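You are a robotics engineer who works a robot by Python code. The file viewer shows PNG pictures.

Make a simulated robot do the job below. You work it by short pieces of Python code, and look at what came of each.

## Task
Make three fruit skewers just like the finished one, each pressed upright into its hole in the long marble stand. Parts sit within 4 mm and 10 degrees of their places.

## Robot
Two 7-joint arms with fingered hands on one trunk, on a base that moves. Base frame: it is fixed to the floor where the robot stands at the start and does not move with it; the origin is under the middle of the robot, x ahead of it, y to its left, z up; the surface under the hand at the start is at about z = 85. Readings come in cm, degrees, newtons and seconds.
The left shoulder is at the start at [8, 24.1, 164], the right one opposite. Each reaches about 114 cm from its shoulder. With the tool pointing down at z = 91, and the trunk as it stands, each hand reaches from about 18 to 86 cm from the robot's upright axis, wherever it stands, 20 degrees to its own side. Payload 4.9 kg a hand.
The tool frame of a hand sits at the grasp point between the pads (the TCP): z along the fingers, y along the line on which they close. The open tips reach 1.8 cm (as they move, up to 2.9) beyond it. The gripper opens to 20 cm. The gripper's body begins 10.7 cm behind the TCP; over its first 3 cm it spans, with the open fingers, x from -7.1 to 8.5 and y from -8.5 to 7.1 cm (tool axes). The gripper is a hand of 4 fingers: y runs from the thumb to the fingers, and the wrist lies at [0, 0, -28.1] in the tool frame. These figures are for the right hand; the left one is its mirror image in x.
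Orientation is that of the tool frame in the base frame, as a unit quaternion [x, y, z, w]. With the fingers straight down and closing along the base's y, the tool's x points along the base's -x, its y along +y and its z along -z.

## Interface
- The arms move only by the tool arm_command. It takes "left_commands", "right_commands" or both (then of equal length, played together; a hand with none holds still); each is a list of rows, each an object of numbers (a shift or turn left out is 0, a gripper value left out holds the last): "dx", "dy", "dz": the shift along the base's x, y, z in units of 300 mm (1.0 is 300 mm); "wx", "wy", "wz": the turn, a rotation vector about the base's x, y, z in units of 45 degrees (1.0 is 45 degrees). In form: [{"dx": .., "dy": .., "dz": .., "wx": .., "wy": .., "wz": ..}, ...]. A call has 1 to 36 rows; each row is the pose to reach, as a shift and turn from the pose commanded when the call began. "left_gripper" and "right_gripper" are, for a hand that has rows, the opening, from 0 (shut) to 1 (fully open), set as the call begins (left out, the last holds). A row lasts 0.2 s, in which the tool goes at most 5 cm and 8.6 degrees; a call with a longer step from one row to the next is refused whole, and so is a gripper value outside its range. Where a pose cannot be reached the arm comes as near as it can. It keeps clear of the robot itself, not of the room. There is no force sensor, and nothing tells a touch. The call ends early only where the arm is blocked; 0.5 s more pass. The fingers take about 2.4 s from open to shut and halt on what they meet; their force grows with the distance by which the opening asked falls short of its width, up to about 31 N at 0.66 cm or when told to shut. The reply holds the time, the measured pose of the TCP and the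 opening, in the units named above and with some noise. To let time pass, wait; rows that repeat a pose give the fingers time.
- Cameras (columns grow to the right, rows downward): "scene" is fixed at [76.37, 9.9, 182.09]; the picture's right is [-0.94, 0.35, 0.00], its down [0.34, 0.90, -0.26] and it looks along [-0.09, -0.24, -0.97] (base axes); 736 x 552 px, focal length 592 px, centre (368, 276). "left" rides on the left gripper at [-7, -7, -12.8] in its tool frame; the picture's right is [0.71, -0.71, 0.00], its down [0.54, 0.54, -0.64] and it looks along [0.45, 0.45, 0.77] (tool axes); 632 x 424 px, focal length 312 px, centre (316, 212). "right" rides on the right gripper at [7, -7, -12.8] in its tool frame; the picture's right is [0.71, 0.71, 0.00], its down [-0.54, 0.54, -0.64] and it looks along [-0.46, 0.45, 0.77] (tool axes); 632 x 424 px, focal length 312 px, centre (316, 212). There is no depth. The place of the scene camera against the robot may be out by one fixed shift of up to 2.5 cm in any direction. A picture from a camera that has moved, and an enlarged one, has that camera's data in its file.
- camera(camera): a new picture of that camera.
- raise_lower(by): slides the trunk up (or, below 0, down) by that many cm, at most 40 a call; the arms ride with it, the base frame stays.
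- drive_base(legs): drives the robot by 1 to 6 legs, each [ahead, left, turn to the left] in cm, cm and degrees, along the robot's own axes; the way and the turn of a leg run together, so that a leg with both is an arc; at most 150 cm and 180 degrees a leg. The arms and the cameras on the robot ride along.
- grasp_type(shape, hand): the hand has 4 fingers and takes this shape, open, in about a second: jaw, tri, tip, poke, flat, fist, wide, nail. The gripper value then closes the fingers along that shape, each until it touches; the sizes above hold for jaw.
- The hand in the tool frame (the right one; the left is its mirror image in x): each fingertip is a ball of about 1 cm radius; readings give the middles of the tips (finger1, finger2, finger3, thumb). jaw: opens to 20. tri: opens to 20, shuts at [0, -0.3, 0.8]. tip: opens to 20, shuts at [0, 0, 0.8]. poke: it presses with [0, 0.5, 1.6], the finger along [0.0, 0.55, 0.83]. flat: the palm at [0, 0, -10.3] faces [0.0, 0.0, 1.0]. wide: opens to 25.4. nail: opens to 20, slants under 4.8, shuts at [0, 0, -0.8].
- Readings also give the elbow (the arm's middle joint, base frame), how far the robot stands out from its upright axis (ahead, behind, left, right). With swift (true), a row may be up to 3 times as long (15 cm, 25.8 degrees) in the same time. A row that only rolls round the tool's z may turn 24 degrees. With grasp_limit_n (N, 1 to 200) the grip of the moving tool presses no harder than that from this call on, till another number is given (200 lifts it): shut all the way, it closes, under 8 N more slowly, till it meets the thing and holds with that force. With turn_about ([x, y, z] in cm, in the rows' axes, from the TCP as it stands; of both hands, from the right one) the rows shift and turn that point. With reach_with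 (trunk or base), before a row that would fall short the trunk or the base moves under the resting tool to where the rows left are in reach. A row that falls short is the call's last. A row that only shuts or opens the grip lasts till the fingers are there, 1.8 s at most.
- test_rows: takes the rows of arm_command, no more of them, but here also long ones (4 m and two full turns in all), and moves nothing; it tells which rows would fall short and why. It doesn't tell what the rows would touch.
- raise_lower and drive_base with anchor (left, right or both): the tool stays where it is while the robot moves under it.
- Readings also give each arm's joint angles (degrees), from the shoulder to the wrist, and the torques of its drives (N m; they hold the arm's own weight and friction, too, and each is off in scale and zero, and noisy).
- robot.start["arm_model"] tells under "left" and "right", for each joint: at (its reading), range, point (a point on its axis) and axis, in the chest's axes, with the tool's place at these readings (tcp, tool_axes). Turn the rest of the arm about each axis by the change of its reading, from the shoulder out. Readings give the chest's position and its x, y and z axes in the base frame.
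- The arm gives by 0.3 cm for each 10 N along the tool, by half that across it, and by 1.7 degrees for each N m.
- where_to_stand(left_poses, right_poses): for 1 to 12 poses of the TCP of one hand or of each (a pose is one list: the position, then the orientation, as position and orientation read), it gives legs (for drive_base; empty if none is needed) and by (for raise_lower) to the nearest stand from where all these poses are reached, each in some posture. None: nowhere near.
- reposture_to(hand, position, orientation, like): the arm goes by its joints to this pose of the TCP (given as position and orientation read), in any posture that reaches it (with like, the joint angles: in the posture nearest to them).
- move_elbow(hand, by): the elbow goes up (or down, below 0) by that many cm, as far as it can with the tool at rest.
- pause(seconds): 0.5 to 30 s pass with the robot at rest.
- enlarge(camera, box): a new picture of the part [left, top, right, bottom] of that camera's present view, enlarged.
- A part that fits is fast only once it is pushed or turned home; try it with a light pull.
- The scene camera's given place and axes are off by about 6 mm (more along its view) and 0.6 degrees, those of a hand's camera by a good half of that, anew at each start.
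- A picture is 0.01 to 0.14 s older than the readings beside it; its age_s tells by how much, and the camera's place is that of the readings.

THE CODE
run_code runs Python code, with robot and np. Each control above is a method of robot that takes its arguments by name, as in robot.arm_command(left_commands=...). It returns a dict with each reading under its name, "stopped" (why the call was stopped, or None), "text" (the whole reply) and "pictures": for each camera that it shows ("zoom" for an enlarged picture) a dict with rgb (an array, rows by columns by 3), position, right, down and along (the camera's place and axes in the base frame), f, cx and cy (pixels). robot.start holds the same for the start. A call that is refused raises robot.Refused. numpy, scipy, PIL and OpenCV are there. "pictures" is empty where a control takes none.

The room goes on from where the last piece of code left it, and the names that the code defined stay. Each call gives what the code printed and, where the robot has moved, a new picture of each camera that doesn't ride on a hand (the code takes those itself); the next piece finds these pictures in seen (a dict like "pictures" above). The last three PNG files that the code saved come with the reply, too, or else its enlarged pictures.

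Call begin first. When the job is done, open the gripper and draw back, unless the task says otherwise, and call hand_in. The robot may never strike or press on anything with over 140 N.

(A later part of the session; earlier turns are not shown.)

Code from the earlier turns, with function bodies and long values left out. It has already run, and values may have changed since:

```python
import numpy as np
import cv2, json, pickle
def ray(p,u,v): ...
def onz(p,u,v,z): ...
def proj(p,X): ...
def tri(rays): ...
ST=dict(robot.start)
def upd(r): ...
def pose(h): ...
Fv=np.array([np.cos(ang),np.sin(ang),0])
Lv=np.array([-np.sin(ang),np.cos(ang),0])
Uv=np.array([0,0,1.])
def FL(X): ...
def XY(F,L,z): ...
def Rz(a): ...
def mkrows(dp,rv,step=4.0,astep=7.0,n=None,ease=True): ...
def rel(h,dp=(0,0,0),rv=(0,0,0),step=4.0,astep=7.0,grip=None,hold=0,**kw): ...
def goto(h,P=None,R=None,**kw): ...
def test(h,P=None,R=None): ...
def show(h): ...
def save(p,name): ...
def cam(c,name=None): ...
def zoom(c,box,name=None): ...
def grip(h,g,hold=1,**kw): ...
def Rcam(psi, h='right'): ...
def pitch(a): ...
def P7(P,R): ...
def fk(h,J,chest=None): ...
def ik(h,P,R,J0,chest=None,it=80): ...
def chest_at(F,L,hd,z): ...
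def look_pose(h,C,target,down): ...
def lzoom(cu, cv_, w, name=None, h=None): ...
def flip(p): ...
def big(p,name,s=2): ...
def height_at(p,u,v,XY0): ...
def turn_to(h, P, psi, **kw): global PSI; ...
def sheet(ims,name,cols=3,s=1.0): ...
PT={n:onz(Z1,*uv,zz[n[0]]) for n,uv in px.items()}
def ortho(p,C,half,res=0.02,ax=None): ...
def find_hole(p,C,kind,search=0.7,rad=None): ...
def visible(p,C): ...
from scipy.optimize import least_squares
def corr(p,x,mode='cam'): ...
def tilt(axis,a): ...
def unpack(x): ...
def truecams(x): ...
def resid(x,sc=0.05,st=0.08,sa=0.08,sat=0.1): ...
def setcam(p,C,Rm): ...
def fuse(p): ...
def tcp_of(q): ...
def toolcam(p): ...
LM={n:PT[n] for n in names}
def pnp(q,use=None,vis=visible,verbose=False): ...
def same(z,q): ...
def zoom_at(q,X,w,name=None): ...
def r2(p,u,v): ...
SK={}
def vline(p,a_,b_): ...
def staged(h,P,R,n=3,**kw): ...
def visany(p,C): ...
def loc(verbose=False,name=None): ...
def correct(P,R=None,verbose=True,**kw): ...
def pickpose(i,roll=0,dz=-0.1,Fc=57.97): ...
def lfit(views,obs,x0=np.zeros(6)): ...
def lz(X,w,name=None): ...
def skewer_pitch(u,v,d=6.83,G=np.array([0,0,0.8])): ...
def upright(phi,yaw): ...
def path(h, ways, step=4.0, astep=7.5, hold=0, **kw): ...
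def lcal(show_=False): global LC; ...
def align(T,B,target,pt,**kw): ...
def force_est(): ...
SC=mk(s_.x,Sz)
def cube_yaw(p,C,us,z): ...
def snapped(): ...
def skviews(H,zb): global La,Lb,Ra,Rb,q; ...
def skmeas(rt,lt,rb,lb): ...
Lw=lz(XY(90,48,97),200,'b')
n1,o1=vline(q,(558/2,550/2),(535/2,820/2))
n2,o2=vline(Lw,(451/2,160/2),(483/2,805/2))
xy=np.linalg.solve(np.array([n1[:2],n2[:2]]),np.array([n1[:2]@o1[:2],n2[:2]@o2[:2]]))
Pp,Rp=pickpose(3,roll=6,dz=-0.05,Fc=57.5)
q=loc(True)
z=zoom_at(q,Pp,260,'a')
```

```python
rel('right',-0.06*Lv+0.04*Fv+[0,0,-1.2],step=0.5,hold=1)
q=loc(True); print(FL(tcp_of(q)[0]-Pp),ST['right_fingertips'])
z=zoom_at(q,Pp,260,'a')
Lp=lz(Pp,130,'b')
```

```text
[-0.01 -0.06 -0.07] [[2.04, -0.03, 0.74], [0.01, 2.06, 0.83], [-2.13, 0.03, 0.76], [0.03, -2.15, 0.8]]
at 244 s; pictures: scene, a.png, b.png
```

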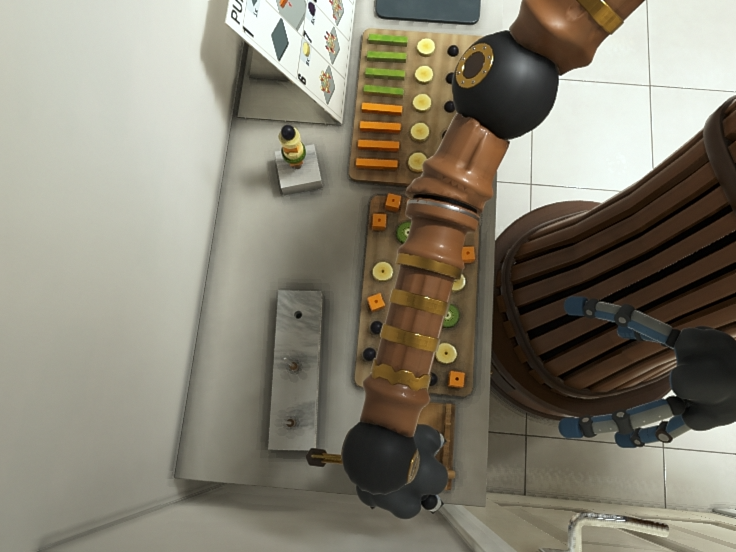

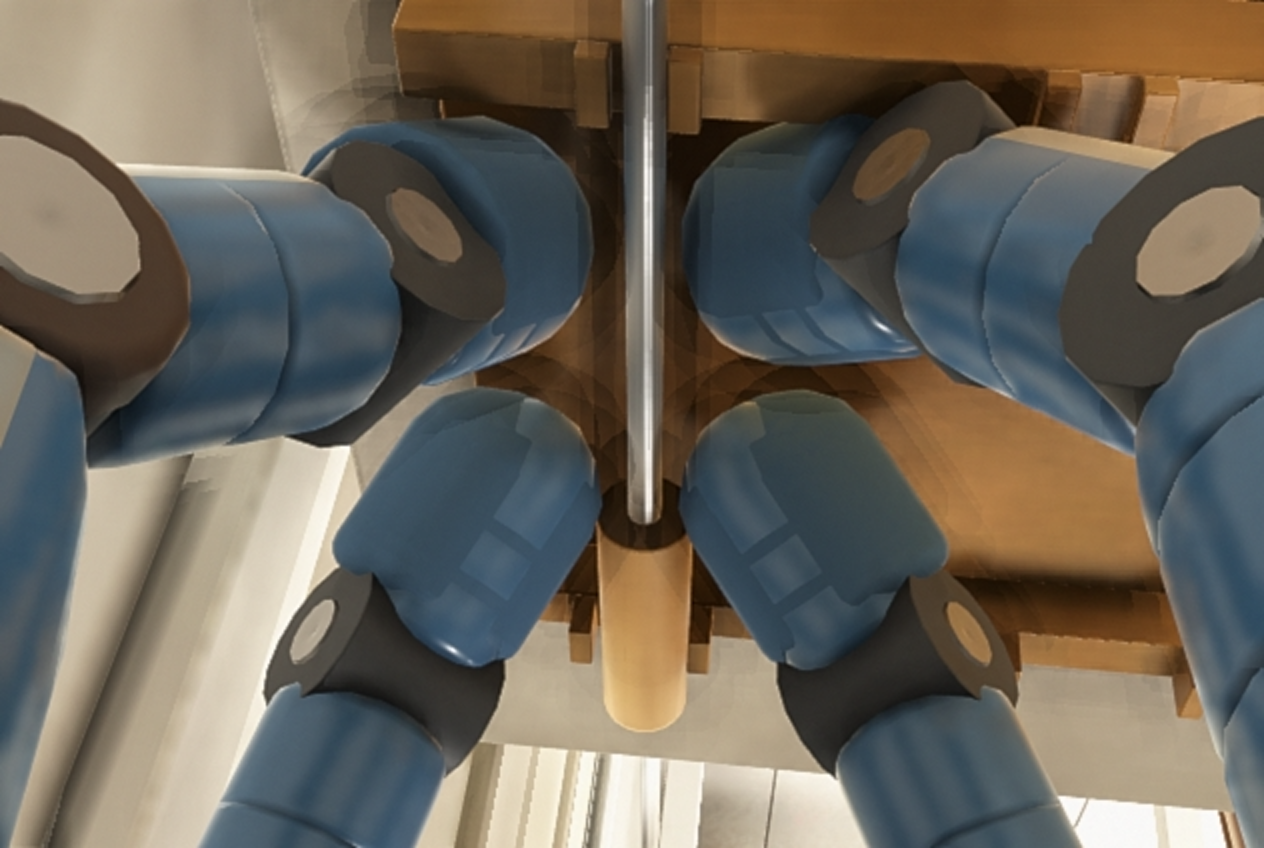

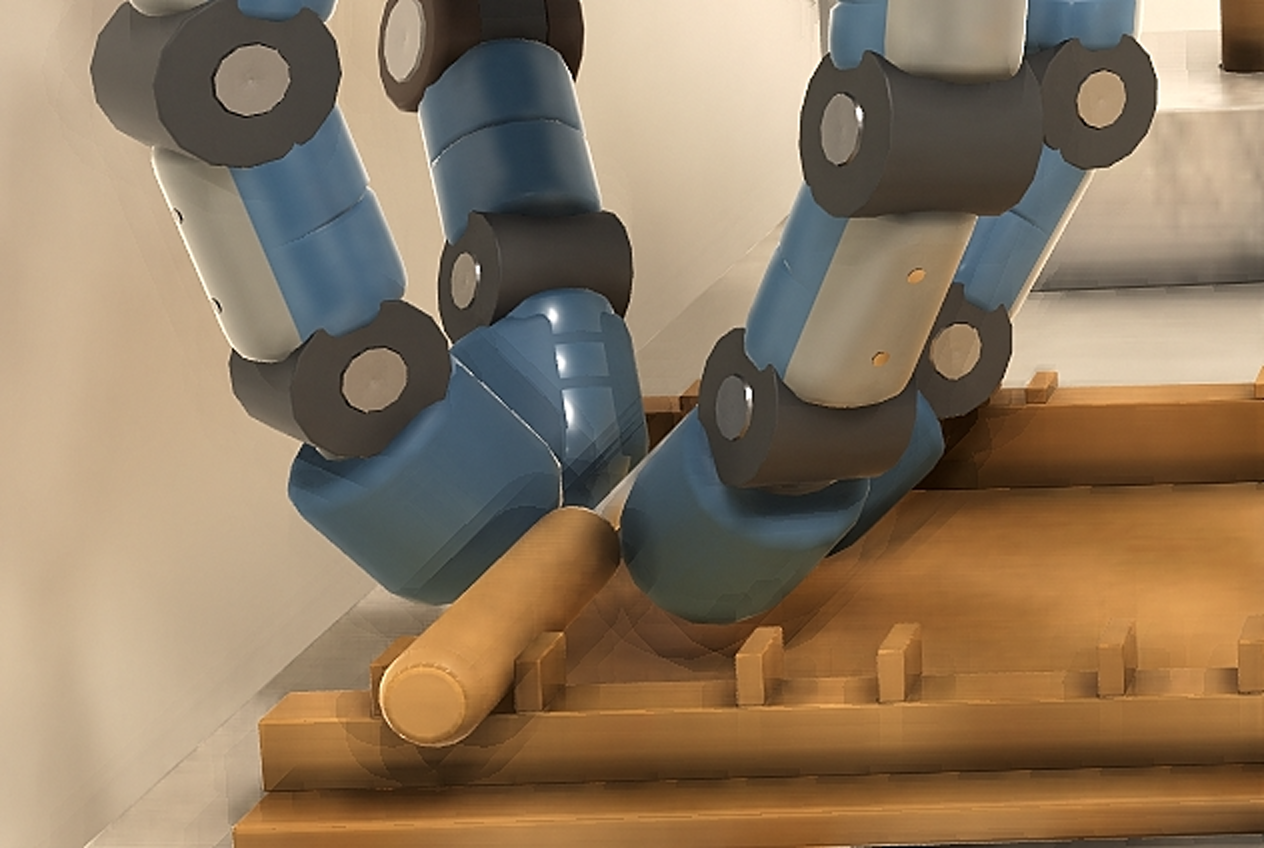

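```python
rel('right',-0.04*Lv+[0,0,0.04],hold=1)
r=grip('right',0.0,hold=6,grasp_limit_n=12)
print(ST['right_width'],ST['right_fingertips']);ims=[cam('right')]
rel('right',np.array([0,0,2.])-0.1*Lv,step=0.5,hold=2)
print(ST['right_width'],ST['right_fingertips']);ims.append(cam('right'))
ims.append(lz(Pp,130))
sheet(ims,'a',2)
```

```text
0.91 [[1.21, 0.04, 0.73], [0.1, 1.27, 0.61], [-1.09, 0.01, 0.67], [0.03, -1.12, 0.73]]
0.96 [[0.88, -0.08, 0.51], [0.08, 1.17, 0.65], [-1.09, 0.01, 0.67], [0.0, -1.05, 0.62]]
at 249 s; pictures: scene, a.png
```

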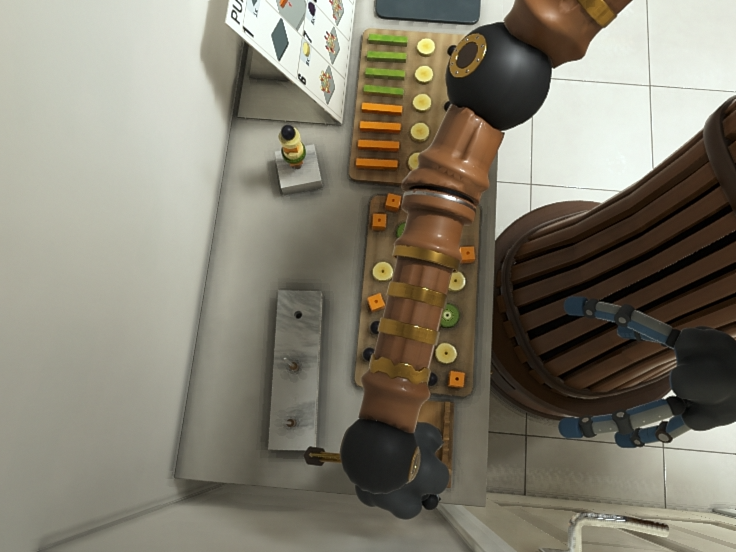

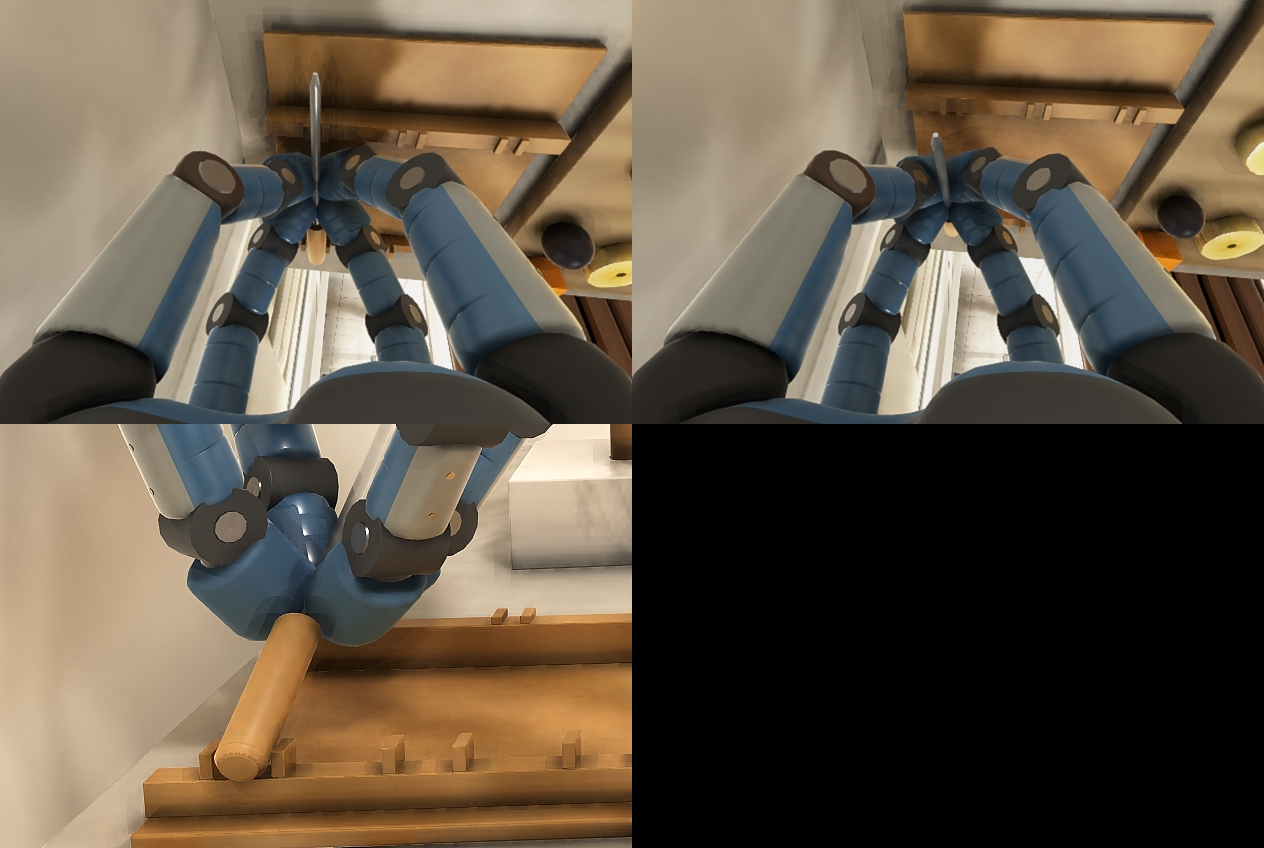

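```python
p0,q0=pose('right')
th0=np.arcsin(2.0/6.5)
ways=[(p0+6.5*((np.cos(t)-np.cos(th0))*Fv*0.8+(np.sin(t)-np.sin(th0))*Uv)-0.05*i*Lv,None) for i,t in enumerate(np.radians([30,42,54,66,78]))]
ways.append((ways[-1][0]+[0,0,2.0]-0.2*Lv,None))
r=path('right',ways,step=0.6,hold=2);show('right');print(ST['right_fingertips'])
ims=[cam('right'),lz(pose('right')[0]-[0,0,3],200)]
sheet(ims,'a',2)
```

```text
right pos [68.64 18.33 96.13] FL [53.82 46.38 96.13] x [ 0.32 -0.92 -0.2 ] y [-0.94 -0.34  0.05] z [-0.11  0.17 -0.98] w 1.0 elbowFL [ 54.59   2.29 126.78] J [-1.6, 45.9, -71.1, 71.4, 53.3, -84.1, -138.0]
[[0.86, -0.16, 0.52], [-0.01, 1.25, 0.77], [-1.2, -0.09, 0.71], [0.0, -1.05, 0.62]]
at 253 s; pictures: scene, a.png
```

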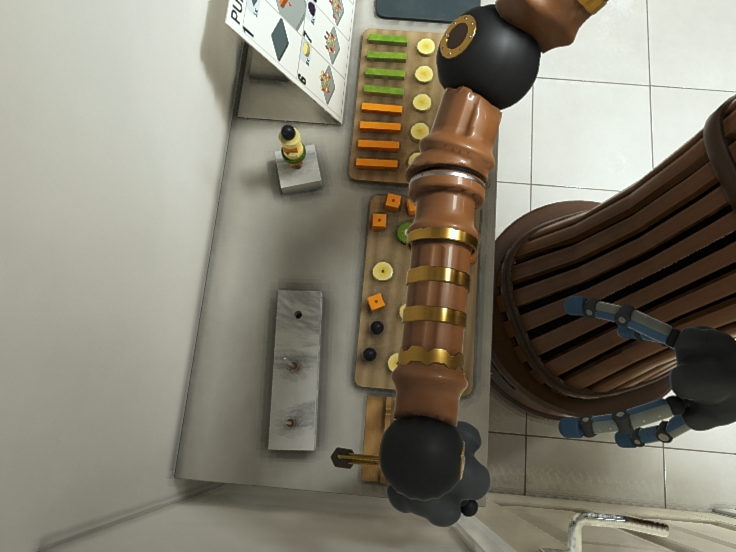

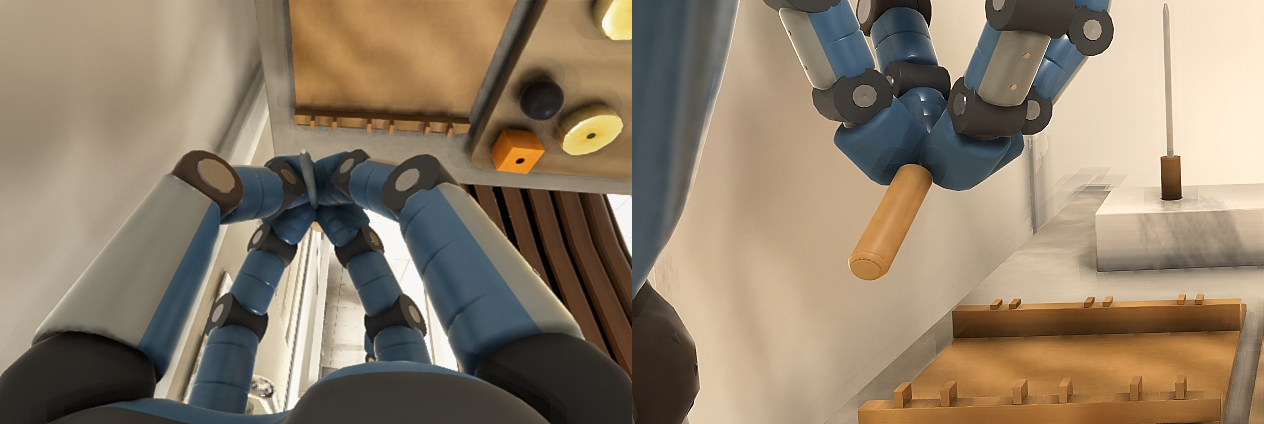

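```python
H=PT['h1']
Ru=upright(42,55); G=H+[0,0,10.0]; Pu=G-0.8*Ru.apply([0,0,1])
p0,q0=pose('right')
ways=[(XY(58,42,100),None),(XY(63,30,100),Rz(10)*pitch(10)*Rcam(0)),(XY(71,22,100),Ru),(Pu,Ru)]
print(path('right',ways,dry=True,astep=5,step=2.5)['text'][:200])
r=path('right',ways,astep=5,step=2.5);show('right');print(ST['t'],ST['right_fingertips'])
q=loc(True,'a')
La=lz(G,170,'b')
```

```text
every row is in reach
right fingertips at the last pose, as now bent (base frame): [[80.6, -11.8, 99.1], [80.0, -12.6, 97.8], [79.2, -10.9, 97.9], [80.1, -10.6, 99.1]]
right pos [ 79.71 -11.66  99.01] FL [76.84 24.19 99.01] x [ 0.76 -0.38  0.53] y [-0.07 -0.85 -0.52] z [ 0.65  0.36 -0.67] w 1.01 elbowFL [ 63.29 -29.92 136.91] J [49.1, 66.3, -124.7, 104.5, 4.8, -36.5, -153.0]
258.6 [[0.86, -0.16, 0.52], [0.12, 1.22, 0.63], [-1.1, -0.01, 0.71], [0.0, -1.05, 0.62]]
at 259 s; pictures: scene, a.png, b.png
```

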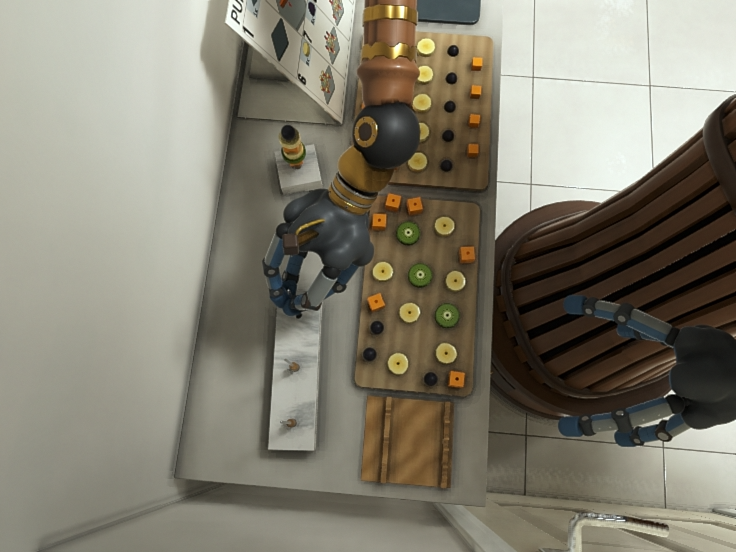

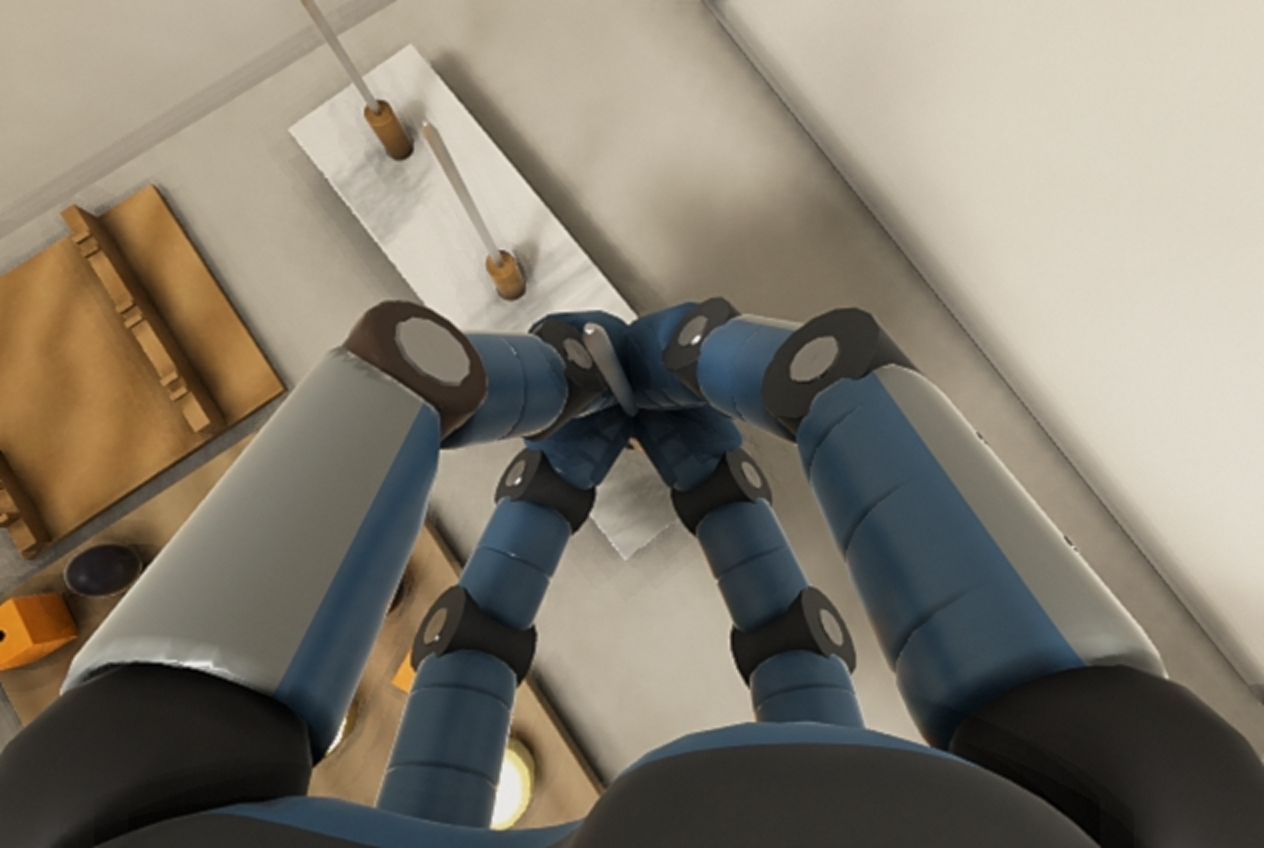

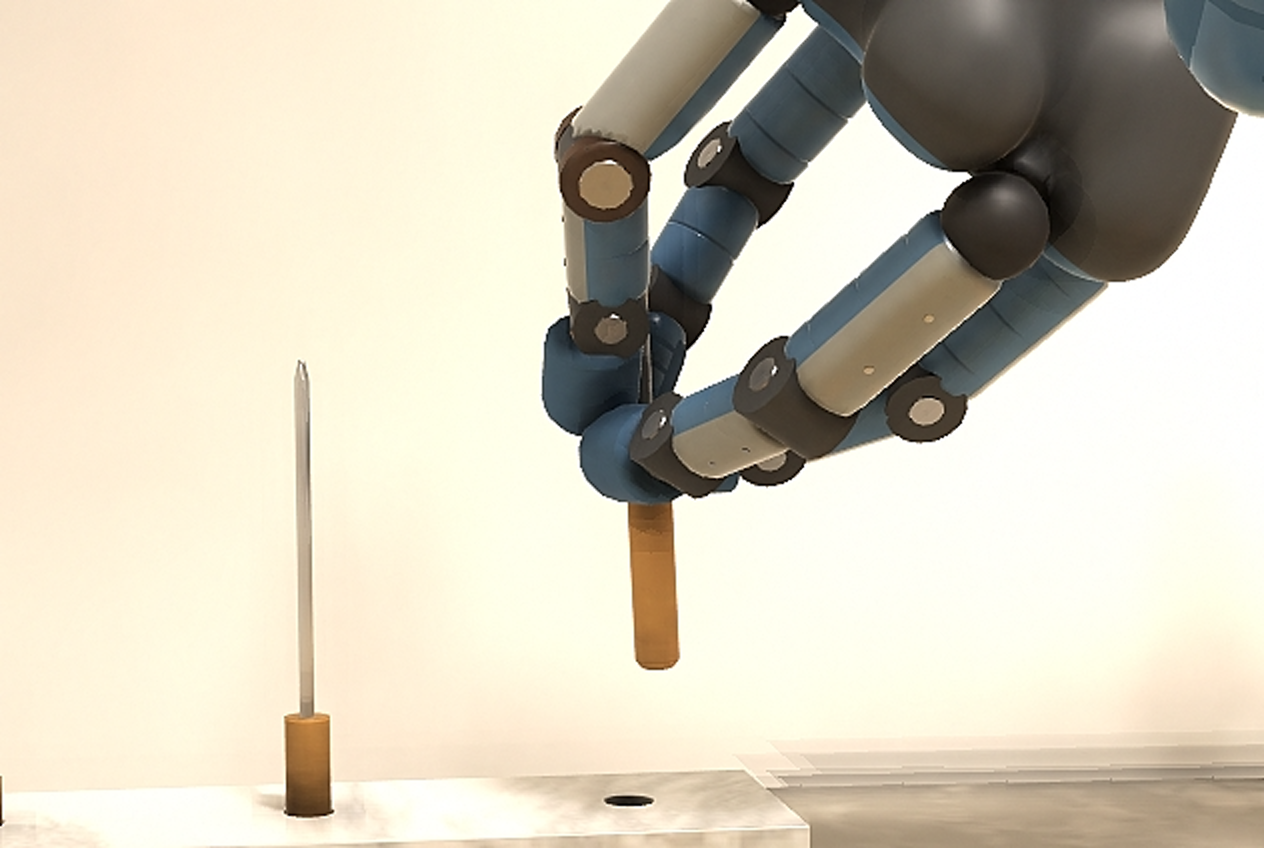

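```python
lcal()
q=loc(True)
Rb0=same(zoom('right',[260,150,380,230]),q)
upd(robot.pause(seconds=2))
q=loc(True)
Rb=same(zoom('right',[260,150,380,230]),q)
La=lz(H+[0,0,4],70)
Lb=lz(H+[0,0,11],70)
Sa=same(zoom('scene',[250,270,350,345]),SC)
sheet([Rb0,Rb,La,Lb,Sa],'a',2)
```

```text
left fit 18 [ 0.03 -0.15  0.02 -0.06 -0.02  0.06] 0.13268294594659835
at 261 s; pictures: scene, a.png
```

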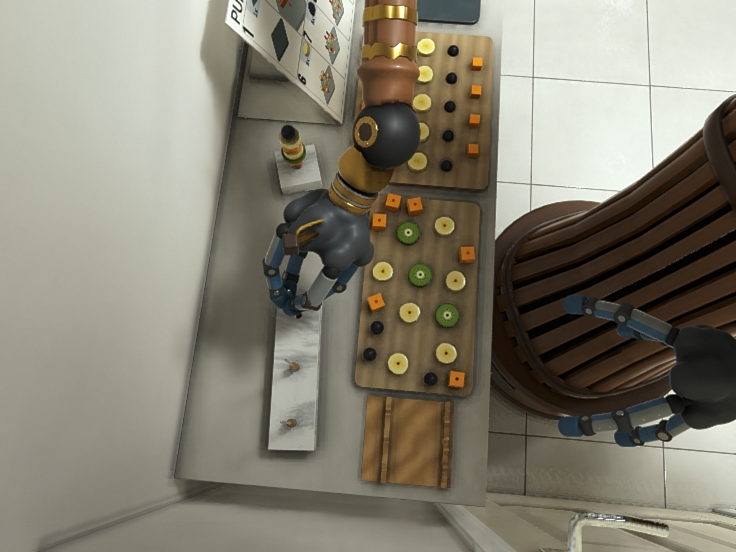

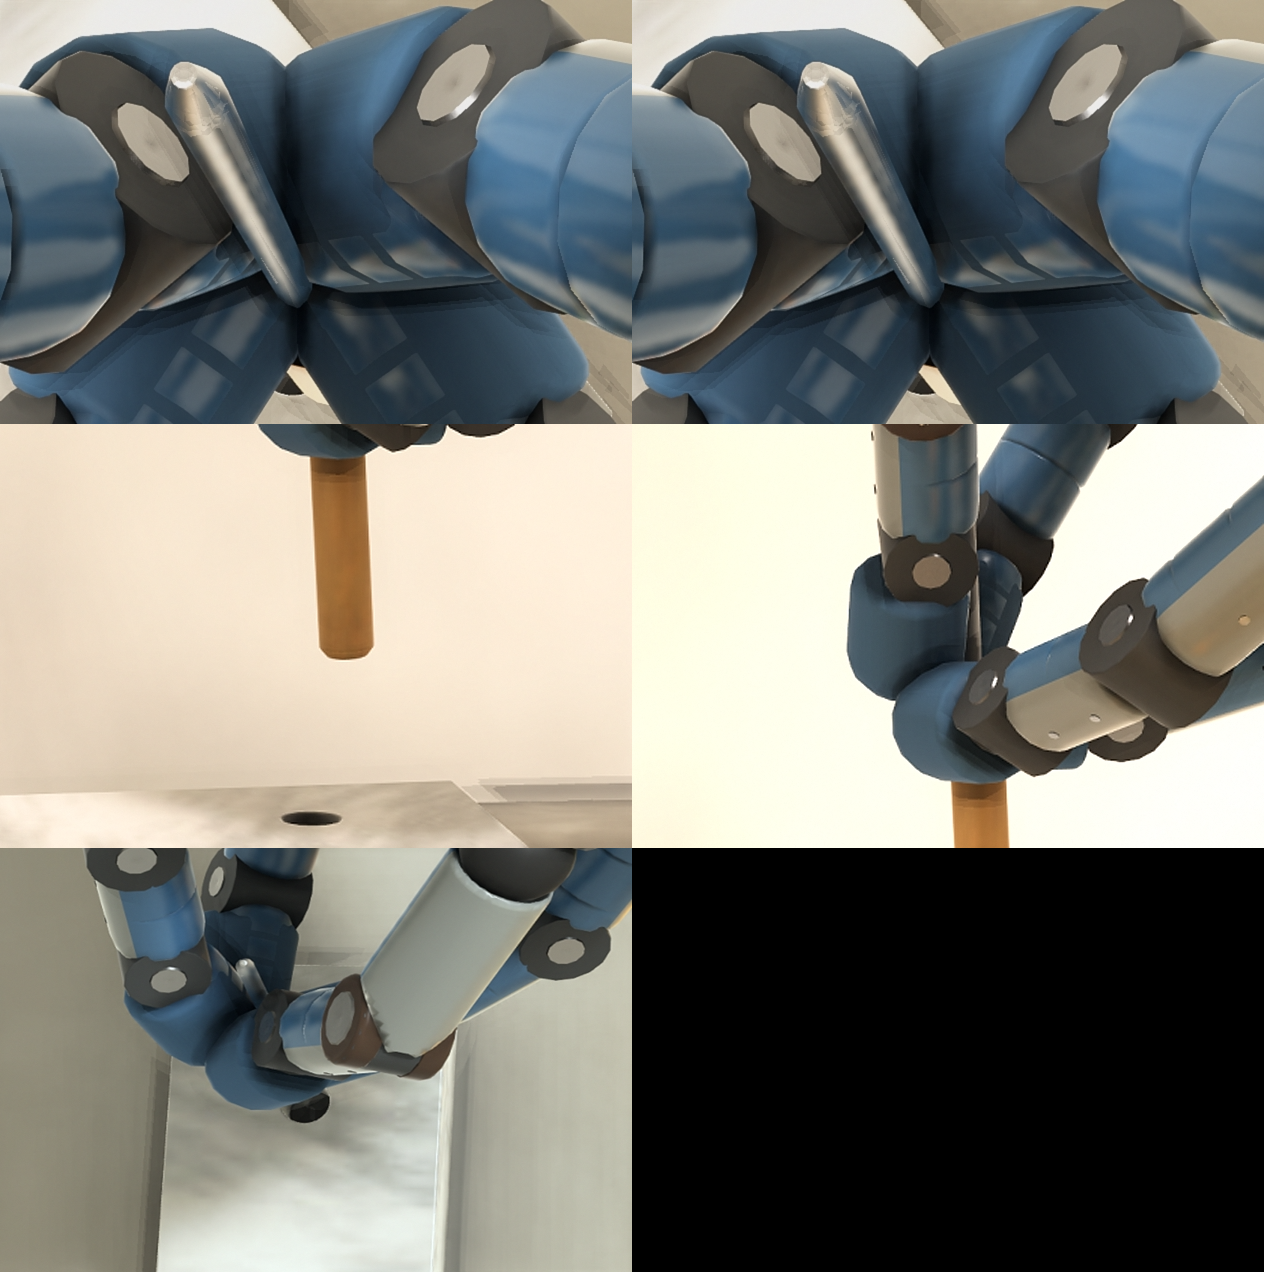

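```python
def fit_line(obs_tip,obs_bot,obs_line,B0,Lsk=13.75):
    def mk(x):
        d=np.array([x[3],x[4],1.]);d/=np.linalg.norm(d);return x[:3]+d*Lsk,x[:3],d
    def res(x):
        T,B,d=mk(x);r=[]
        for p,uv,w in obs_tip: r+=list((proj(p,T)-uv)*((T-p['position'])@p['along'])/p['f']/w)
        for p,uv,w in obs_bot: r+=list((proj(p,B)-uv)*((B-p['position'])@p['along'])/p['f']/w)
        for p,uv,w in obs_line:
            o,dd=ray(p,*uv);n=np.cross(dd,d);r.append((B-o)@n/np.linalg.norm(n)/w)
        return np.array(r)
    s=least_squares(res,np.r_[B0,0,0]);T,B,d=mk(s.x)
    print('res',s.fun,'sd',np.sqrt(np.diag(np.linalg.inv(s.jac.T@s.jac))));print('tip',FL(T-H),'bottom',FL(B-H),'tilt',np.degrees(FL(d)[:2]))
    return T,B
T,B=fit_line([(Rb,(181,76),0.02),(Sa,(243*736/632,115*552/424),0.06)],[(La,(347,232),0.03)],[(Rb,(250,210),0.015),(Rb,(282,274),0.015),(La,(338.5,40),0.03)],H+[0,0,3.5])
```

```text
res [ 0.45 -0.55  2.36 -0.71  0.52  0.1   0.07 -0.01 -0.74] sd [0.04 0.03 0.03 0.   0.  ]
tip [-0.84  0.04 17.27] bottom [ 0.04 -0.79  3.57] tilt [-3.65  3.43]
at 261 s; pictures: none, as the robot has not moved
```

```python
pt,qt=tcp_of(q)
align(T,B,H+[0,0,0.7],pt,step=0.8,astep=1.5,hold=2)
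lcal();q=loc(True)
Rb=same(zoom('right',[260,150,380,230]),q)
La=lz(H+[0,0,2.3],60)
def circ(z,C,r,col=(255,0,0)):
    im=z['rgb'].copy() if isinstance(z,dict) and 'draw' not in z else z['draw']
    th=np.linspace(0,2*np.pi,48);uv=proj(z,C+r*np.c_[np.cos(th),np.sin(th),0*th])-0.5
    cv2.polylines(im,[np.round(uv*16).astype(np.int32)],True,col,1,cv2.LINE_AA,4);z['draw']=im;return im
Rc_=zoom_at(q,PT['h2']+[0,0,1.5],70);circ(Rc_,PT['h2'],0.66);circ(Rc_,PT['h2']+[0,0,2.52],0.6)
Rd_=zoom_at(q,PT['h3']+[0,0,1.5],70);circ(Rd_,PT['h3'],0.66);circ(Rd_,PT['h3']+[0,0,2.52],0.6)
sheet([Rb,La,Rc_['draw'],Rd_['draw']],'a',2)
```

```text
left fit 18 [-0.03 -0.02  0.01  0.01 -0.01  0.02] 0.11250727824841535
at 262 s; pictures: scene, a.png
```

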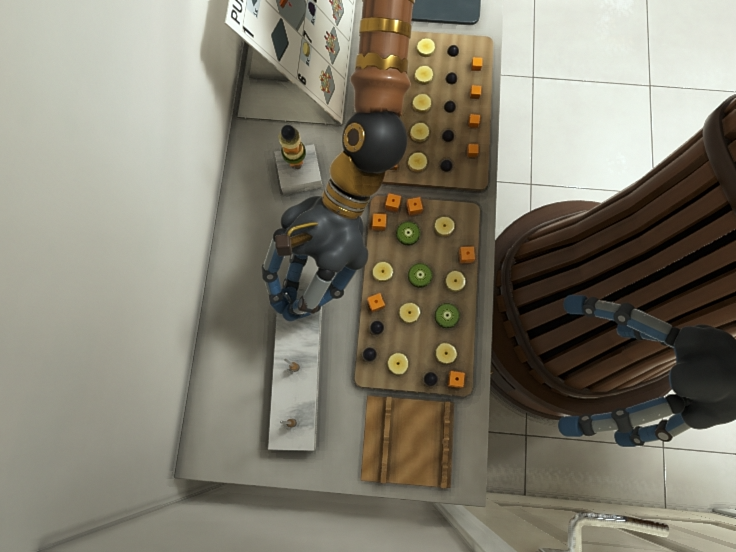

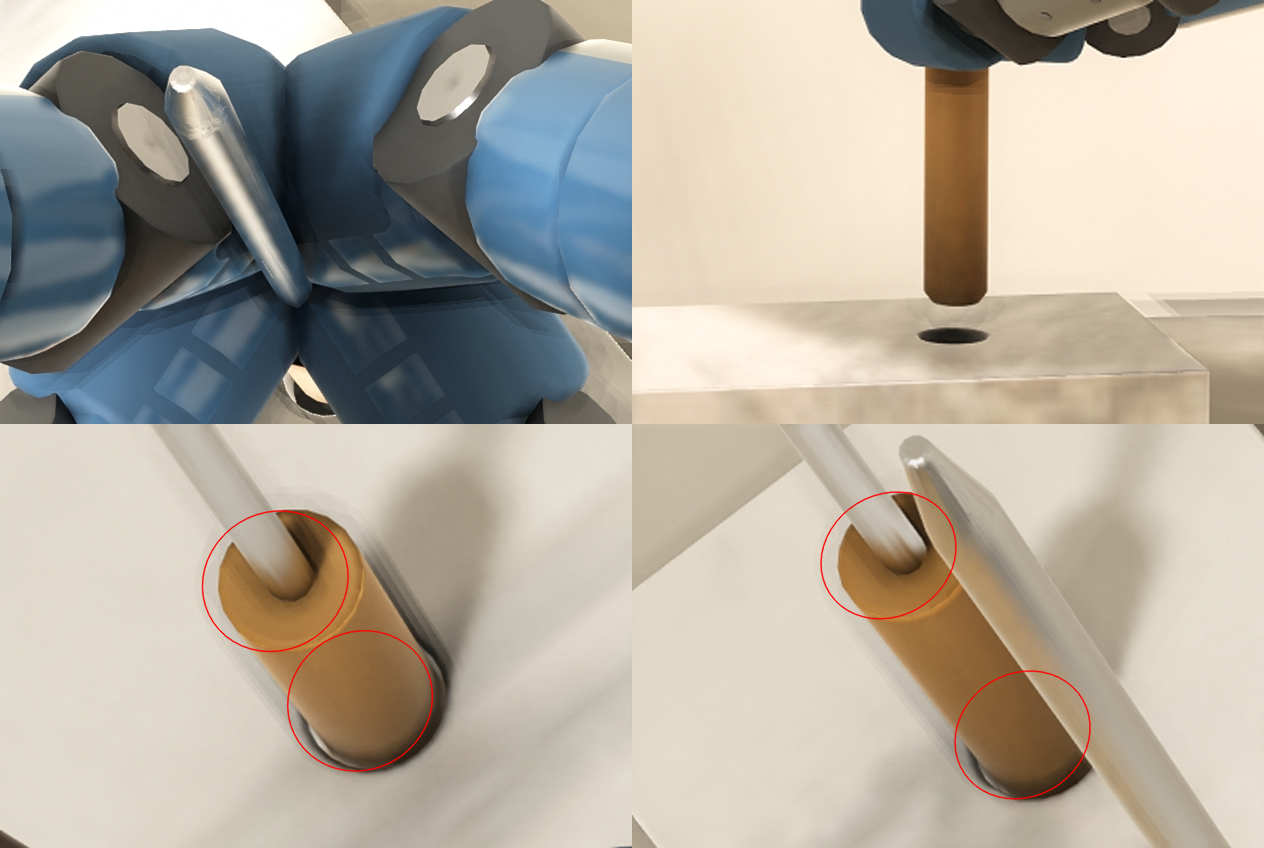

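```python
q=setcam(q,q['position']-0.13*np.array(q['right']),np.array([q['right'],q['down'],q['along']]).T)
Rb=same(Rb,q)
T,B=fit_line([(Rb,(181,79),0.02)],[(La,(955.5-632,301),0.03)],[(Rb,(252,210),0.015),(Rb,(285,274),0.015),(La,(956-632,100),0.03)],H+[0,0,0.5])
z=zoom_at(q,H,40);circ(z,H,0.66);circ(z,B+[0,0,0.12],0.6,(0,255,0));big(dict(rgb=z['draw']),'a')
```

```text
res [ 0.18 -0.07  0.08 -0.01 -0.32  0.17 -0.11] sd [0.04 0.03 0.03 0.   0.  ]
tip [-0.07 -0.09 14.4 ] bottom [ 0.12 -0.06  0.65] tilt [-0.79 -0.12]
at 262 s; pictures: a.png
```

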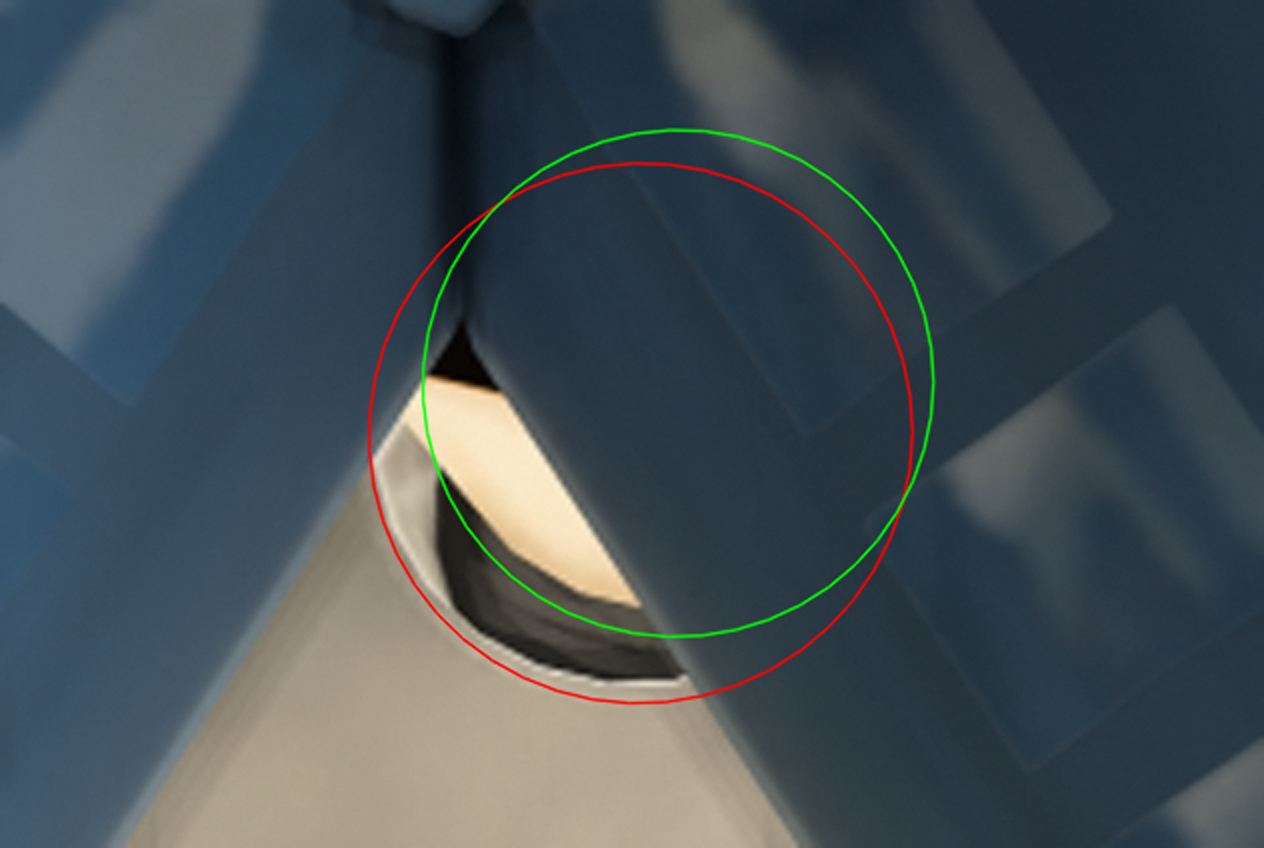

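```python
pt,qt=tcp_of(q)
align(T,B,H+[0,0,0.35],pt,step=0.8,astep=1.5,hold=2)
ims=[lz(H+[0,0,2.5],70)]
for d in [0.8,1.5,0.3]:
    rel('right',[0,0,-d],step=0.2 if d>0.5 else 0.15,hold=2); print(FL(pose('right')[0]),ST['right_joint torques'],ST['right_fingertips'])
    ims.append(lz(H+[0,0,2.5],70))
    if d==0.8:
        r_=FL(pose('right')[0])
sheet(ims,'a',2)
print([proj(ims[3],H+[0,0,z]) for z in (0,2.5)])
```

```text
[77.1  24.54 94.93] [-1.7, 22.7, 20.85, 8.25, -0.77, 0.53, 0.0] [[0.86, -0.16, 0.52], [0.12, 1.22, 0.63], [-1.1, -0.01, 0.71], [0.0, -1.05, 0.62]]
[77.12 24.64 93.37] [-0.36, 22.44, 18.44, 7.93, -0.83, 0.55, 0.16] [[0.86, -0.16, 0.52], [0.25, 1.24, 0.61], [-1.1, -0.01, 0.71], [0.0, -1.05, 0.62]]
[77.1  24.49 93.28] [-0.7, 20.13, 16.45, 5.79, -0.3, 0.33, 0.01] [[0.86, -0.16, 0.52], [0.25, 1.24, 0.61], [-1.1, -0.01, 0.71], [0.0, -1.05, 0.62]]
[array([320.51, 322.83]), array([320.27, 210.33])]
at 267 s; pictures: scene, a.png
```

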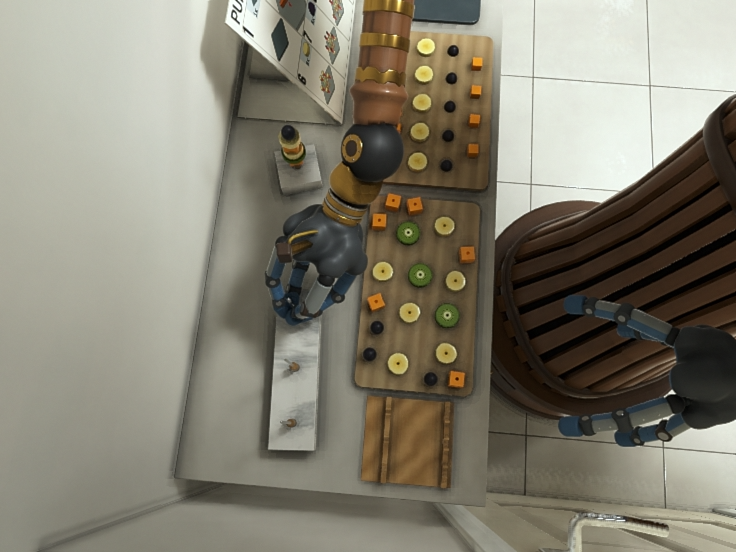

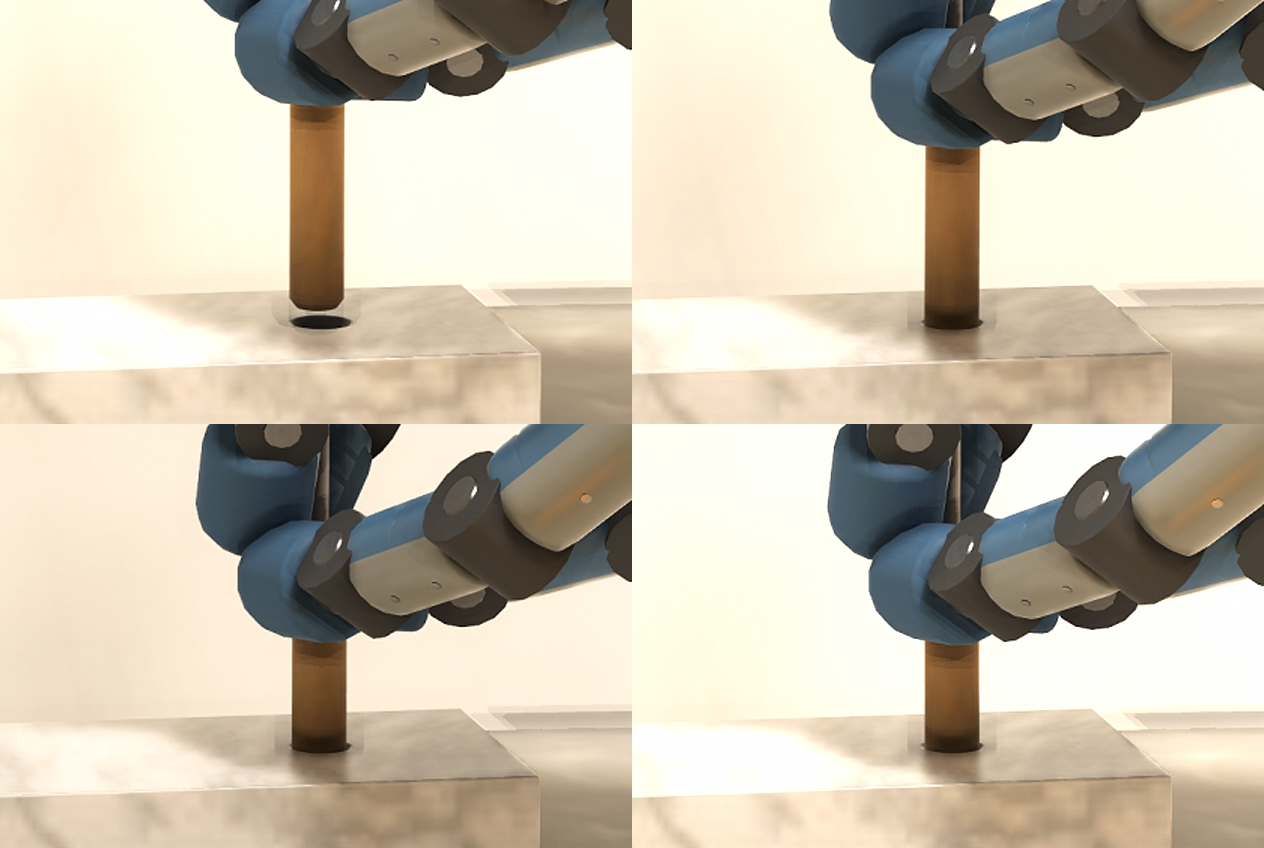

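```python
ims=[]
for d in [-0.25,0.5,0.25]:
    rel('right',[0,0,d],step=0.17,hold=2); print(FL(pose('right')[0]),ST['right_joint torques'],ST['right_fingertips'])
    ims.append(lz(H+[0,0,2.5],70))
rel('right',[0,0,-0.25],step=0.17,hold=1)
grip('right',0.2,hold=4,grasp_limit_n=12);print(ST['right_fingertips'])
ims.append(lz(H+[0,0,2.5],70))
sheet(ims,'a',2)
```

```text
[77.16 24.49 93.12] [-1.4, 19.83, 13.55, 4.88, 0.32, -0.07, 0.12] [[0.9, -0.25, 0.5], [0.13, 1.05, 0.63], [-1.13, -0.09, 0.59], [0.0, -1.13, 0.59]]
[77.3  24.51 93.42] [-0.7, 22.05, 20.64, 8.58, -1.13, 0.64, 0.16] [[0.81, -0.19, 0.43], [0.18, 1.27, 0.57], [-1.16, -0.1, 0.7], [0.01, -0.95, 0.57]]
[77.22 24.59 93.52] [0.27, 23.81, 23.55, 9.88, -1.71, 0.56, -0.04] [[0.81, -0.1, 0.51], [0.18, 1.27, 0.57], [-1.25, -0.11, 0.7], [0.01, -0.95, 0.57]]
[[2.96, -0.07, 0.76], [0.04, 3.02, 0.77], [-3.06, 0.07, 0.79], [-0.03, -3.03, 0.79]]
at 272 s; pictures: scene, a.png
```

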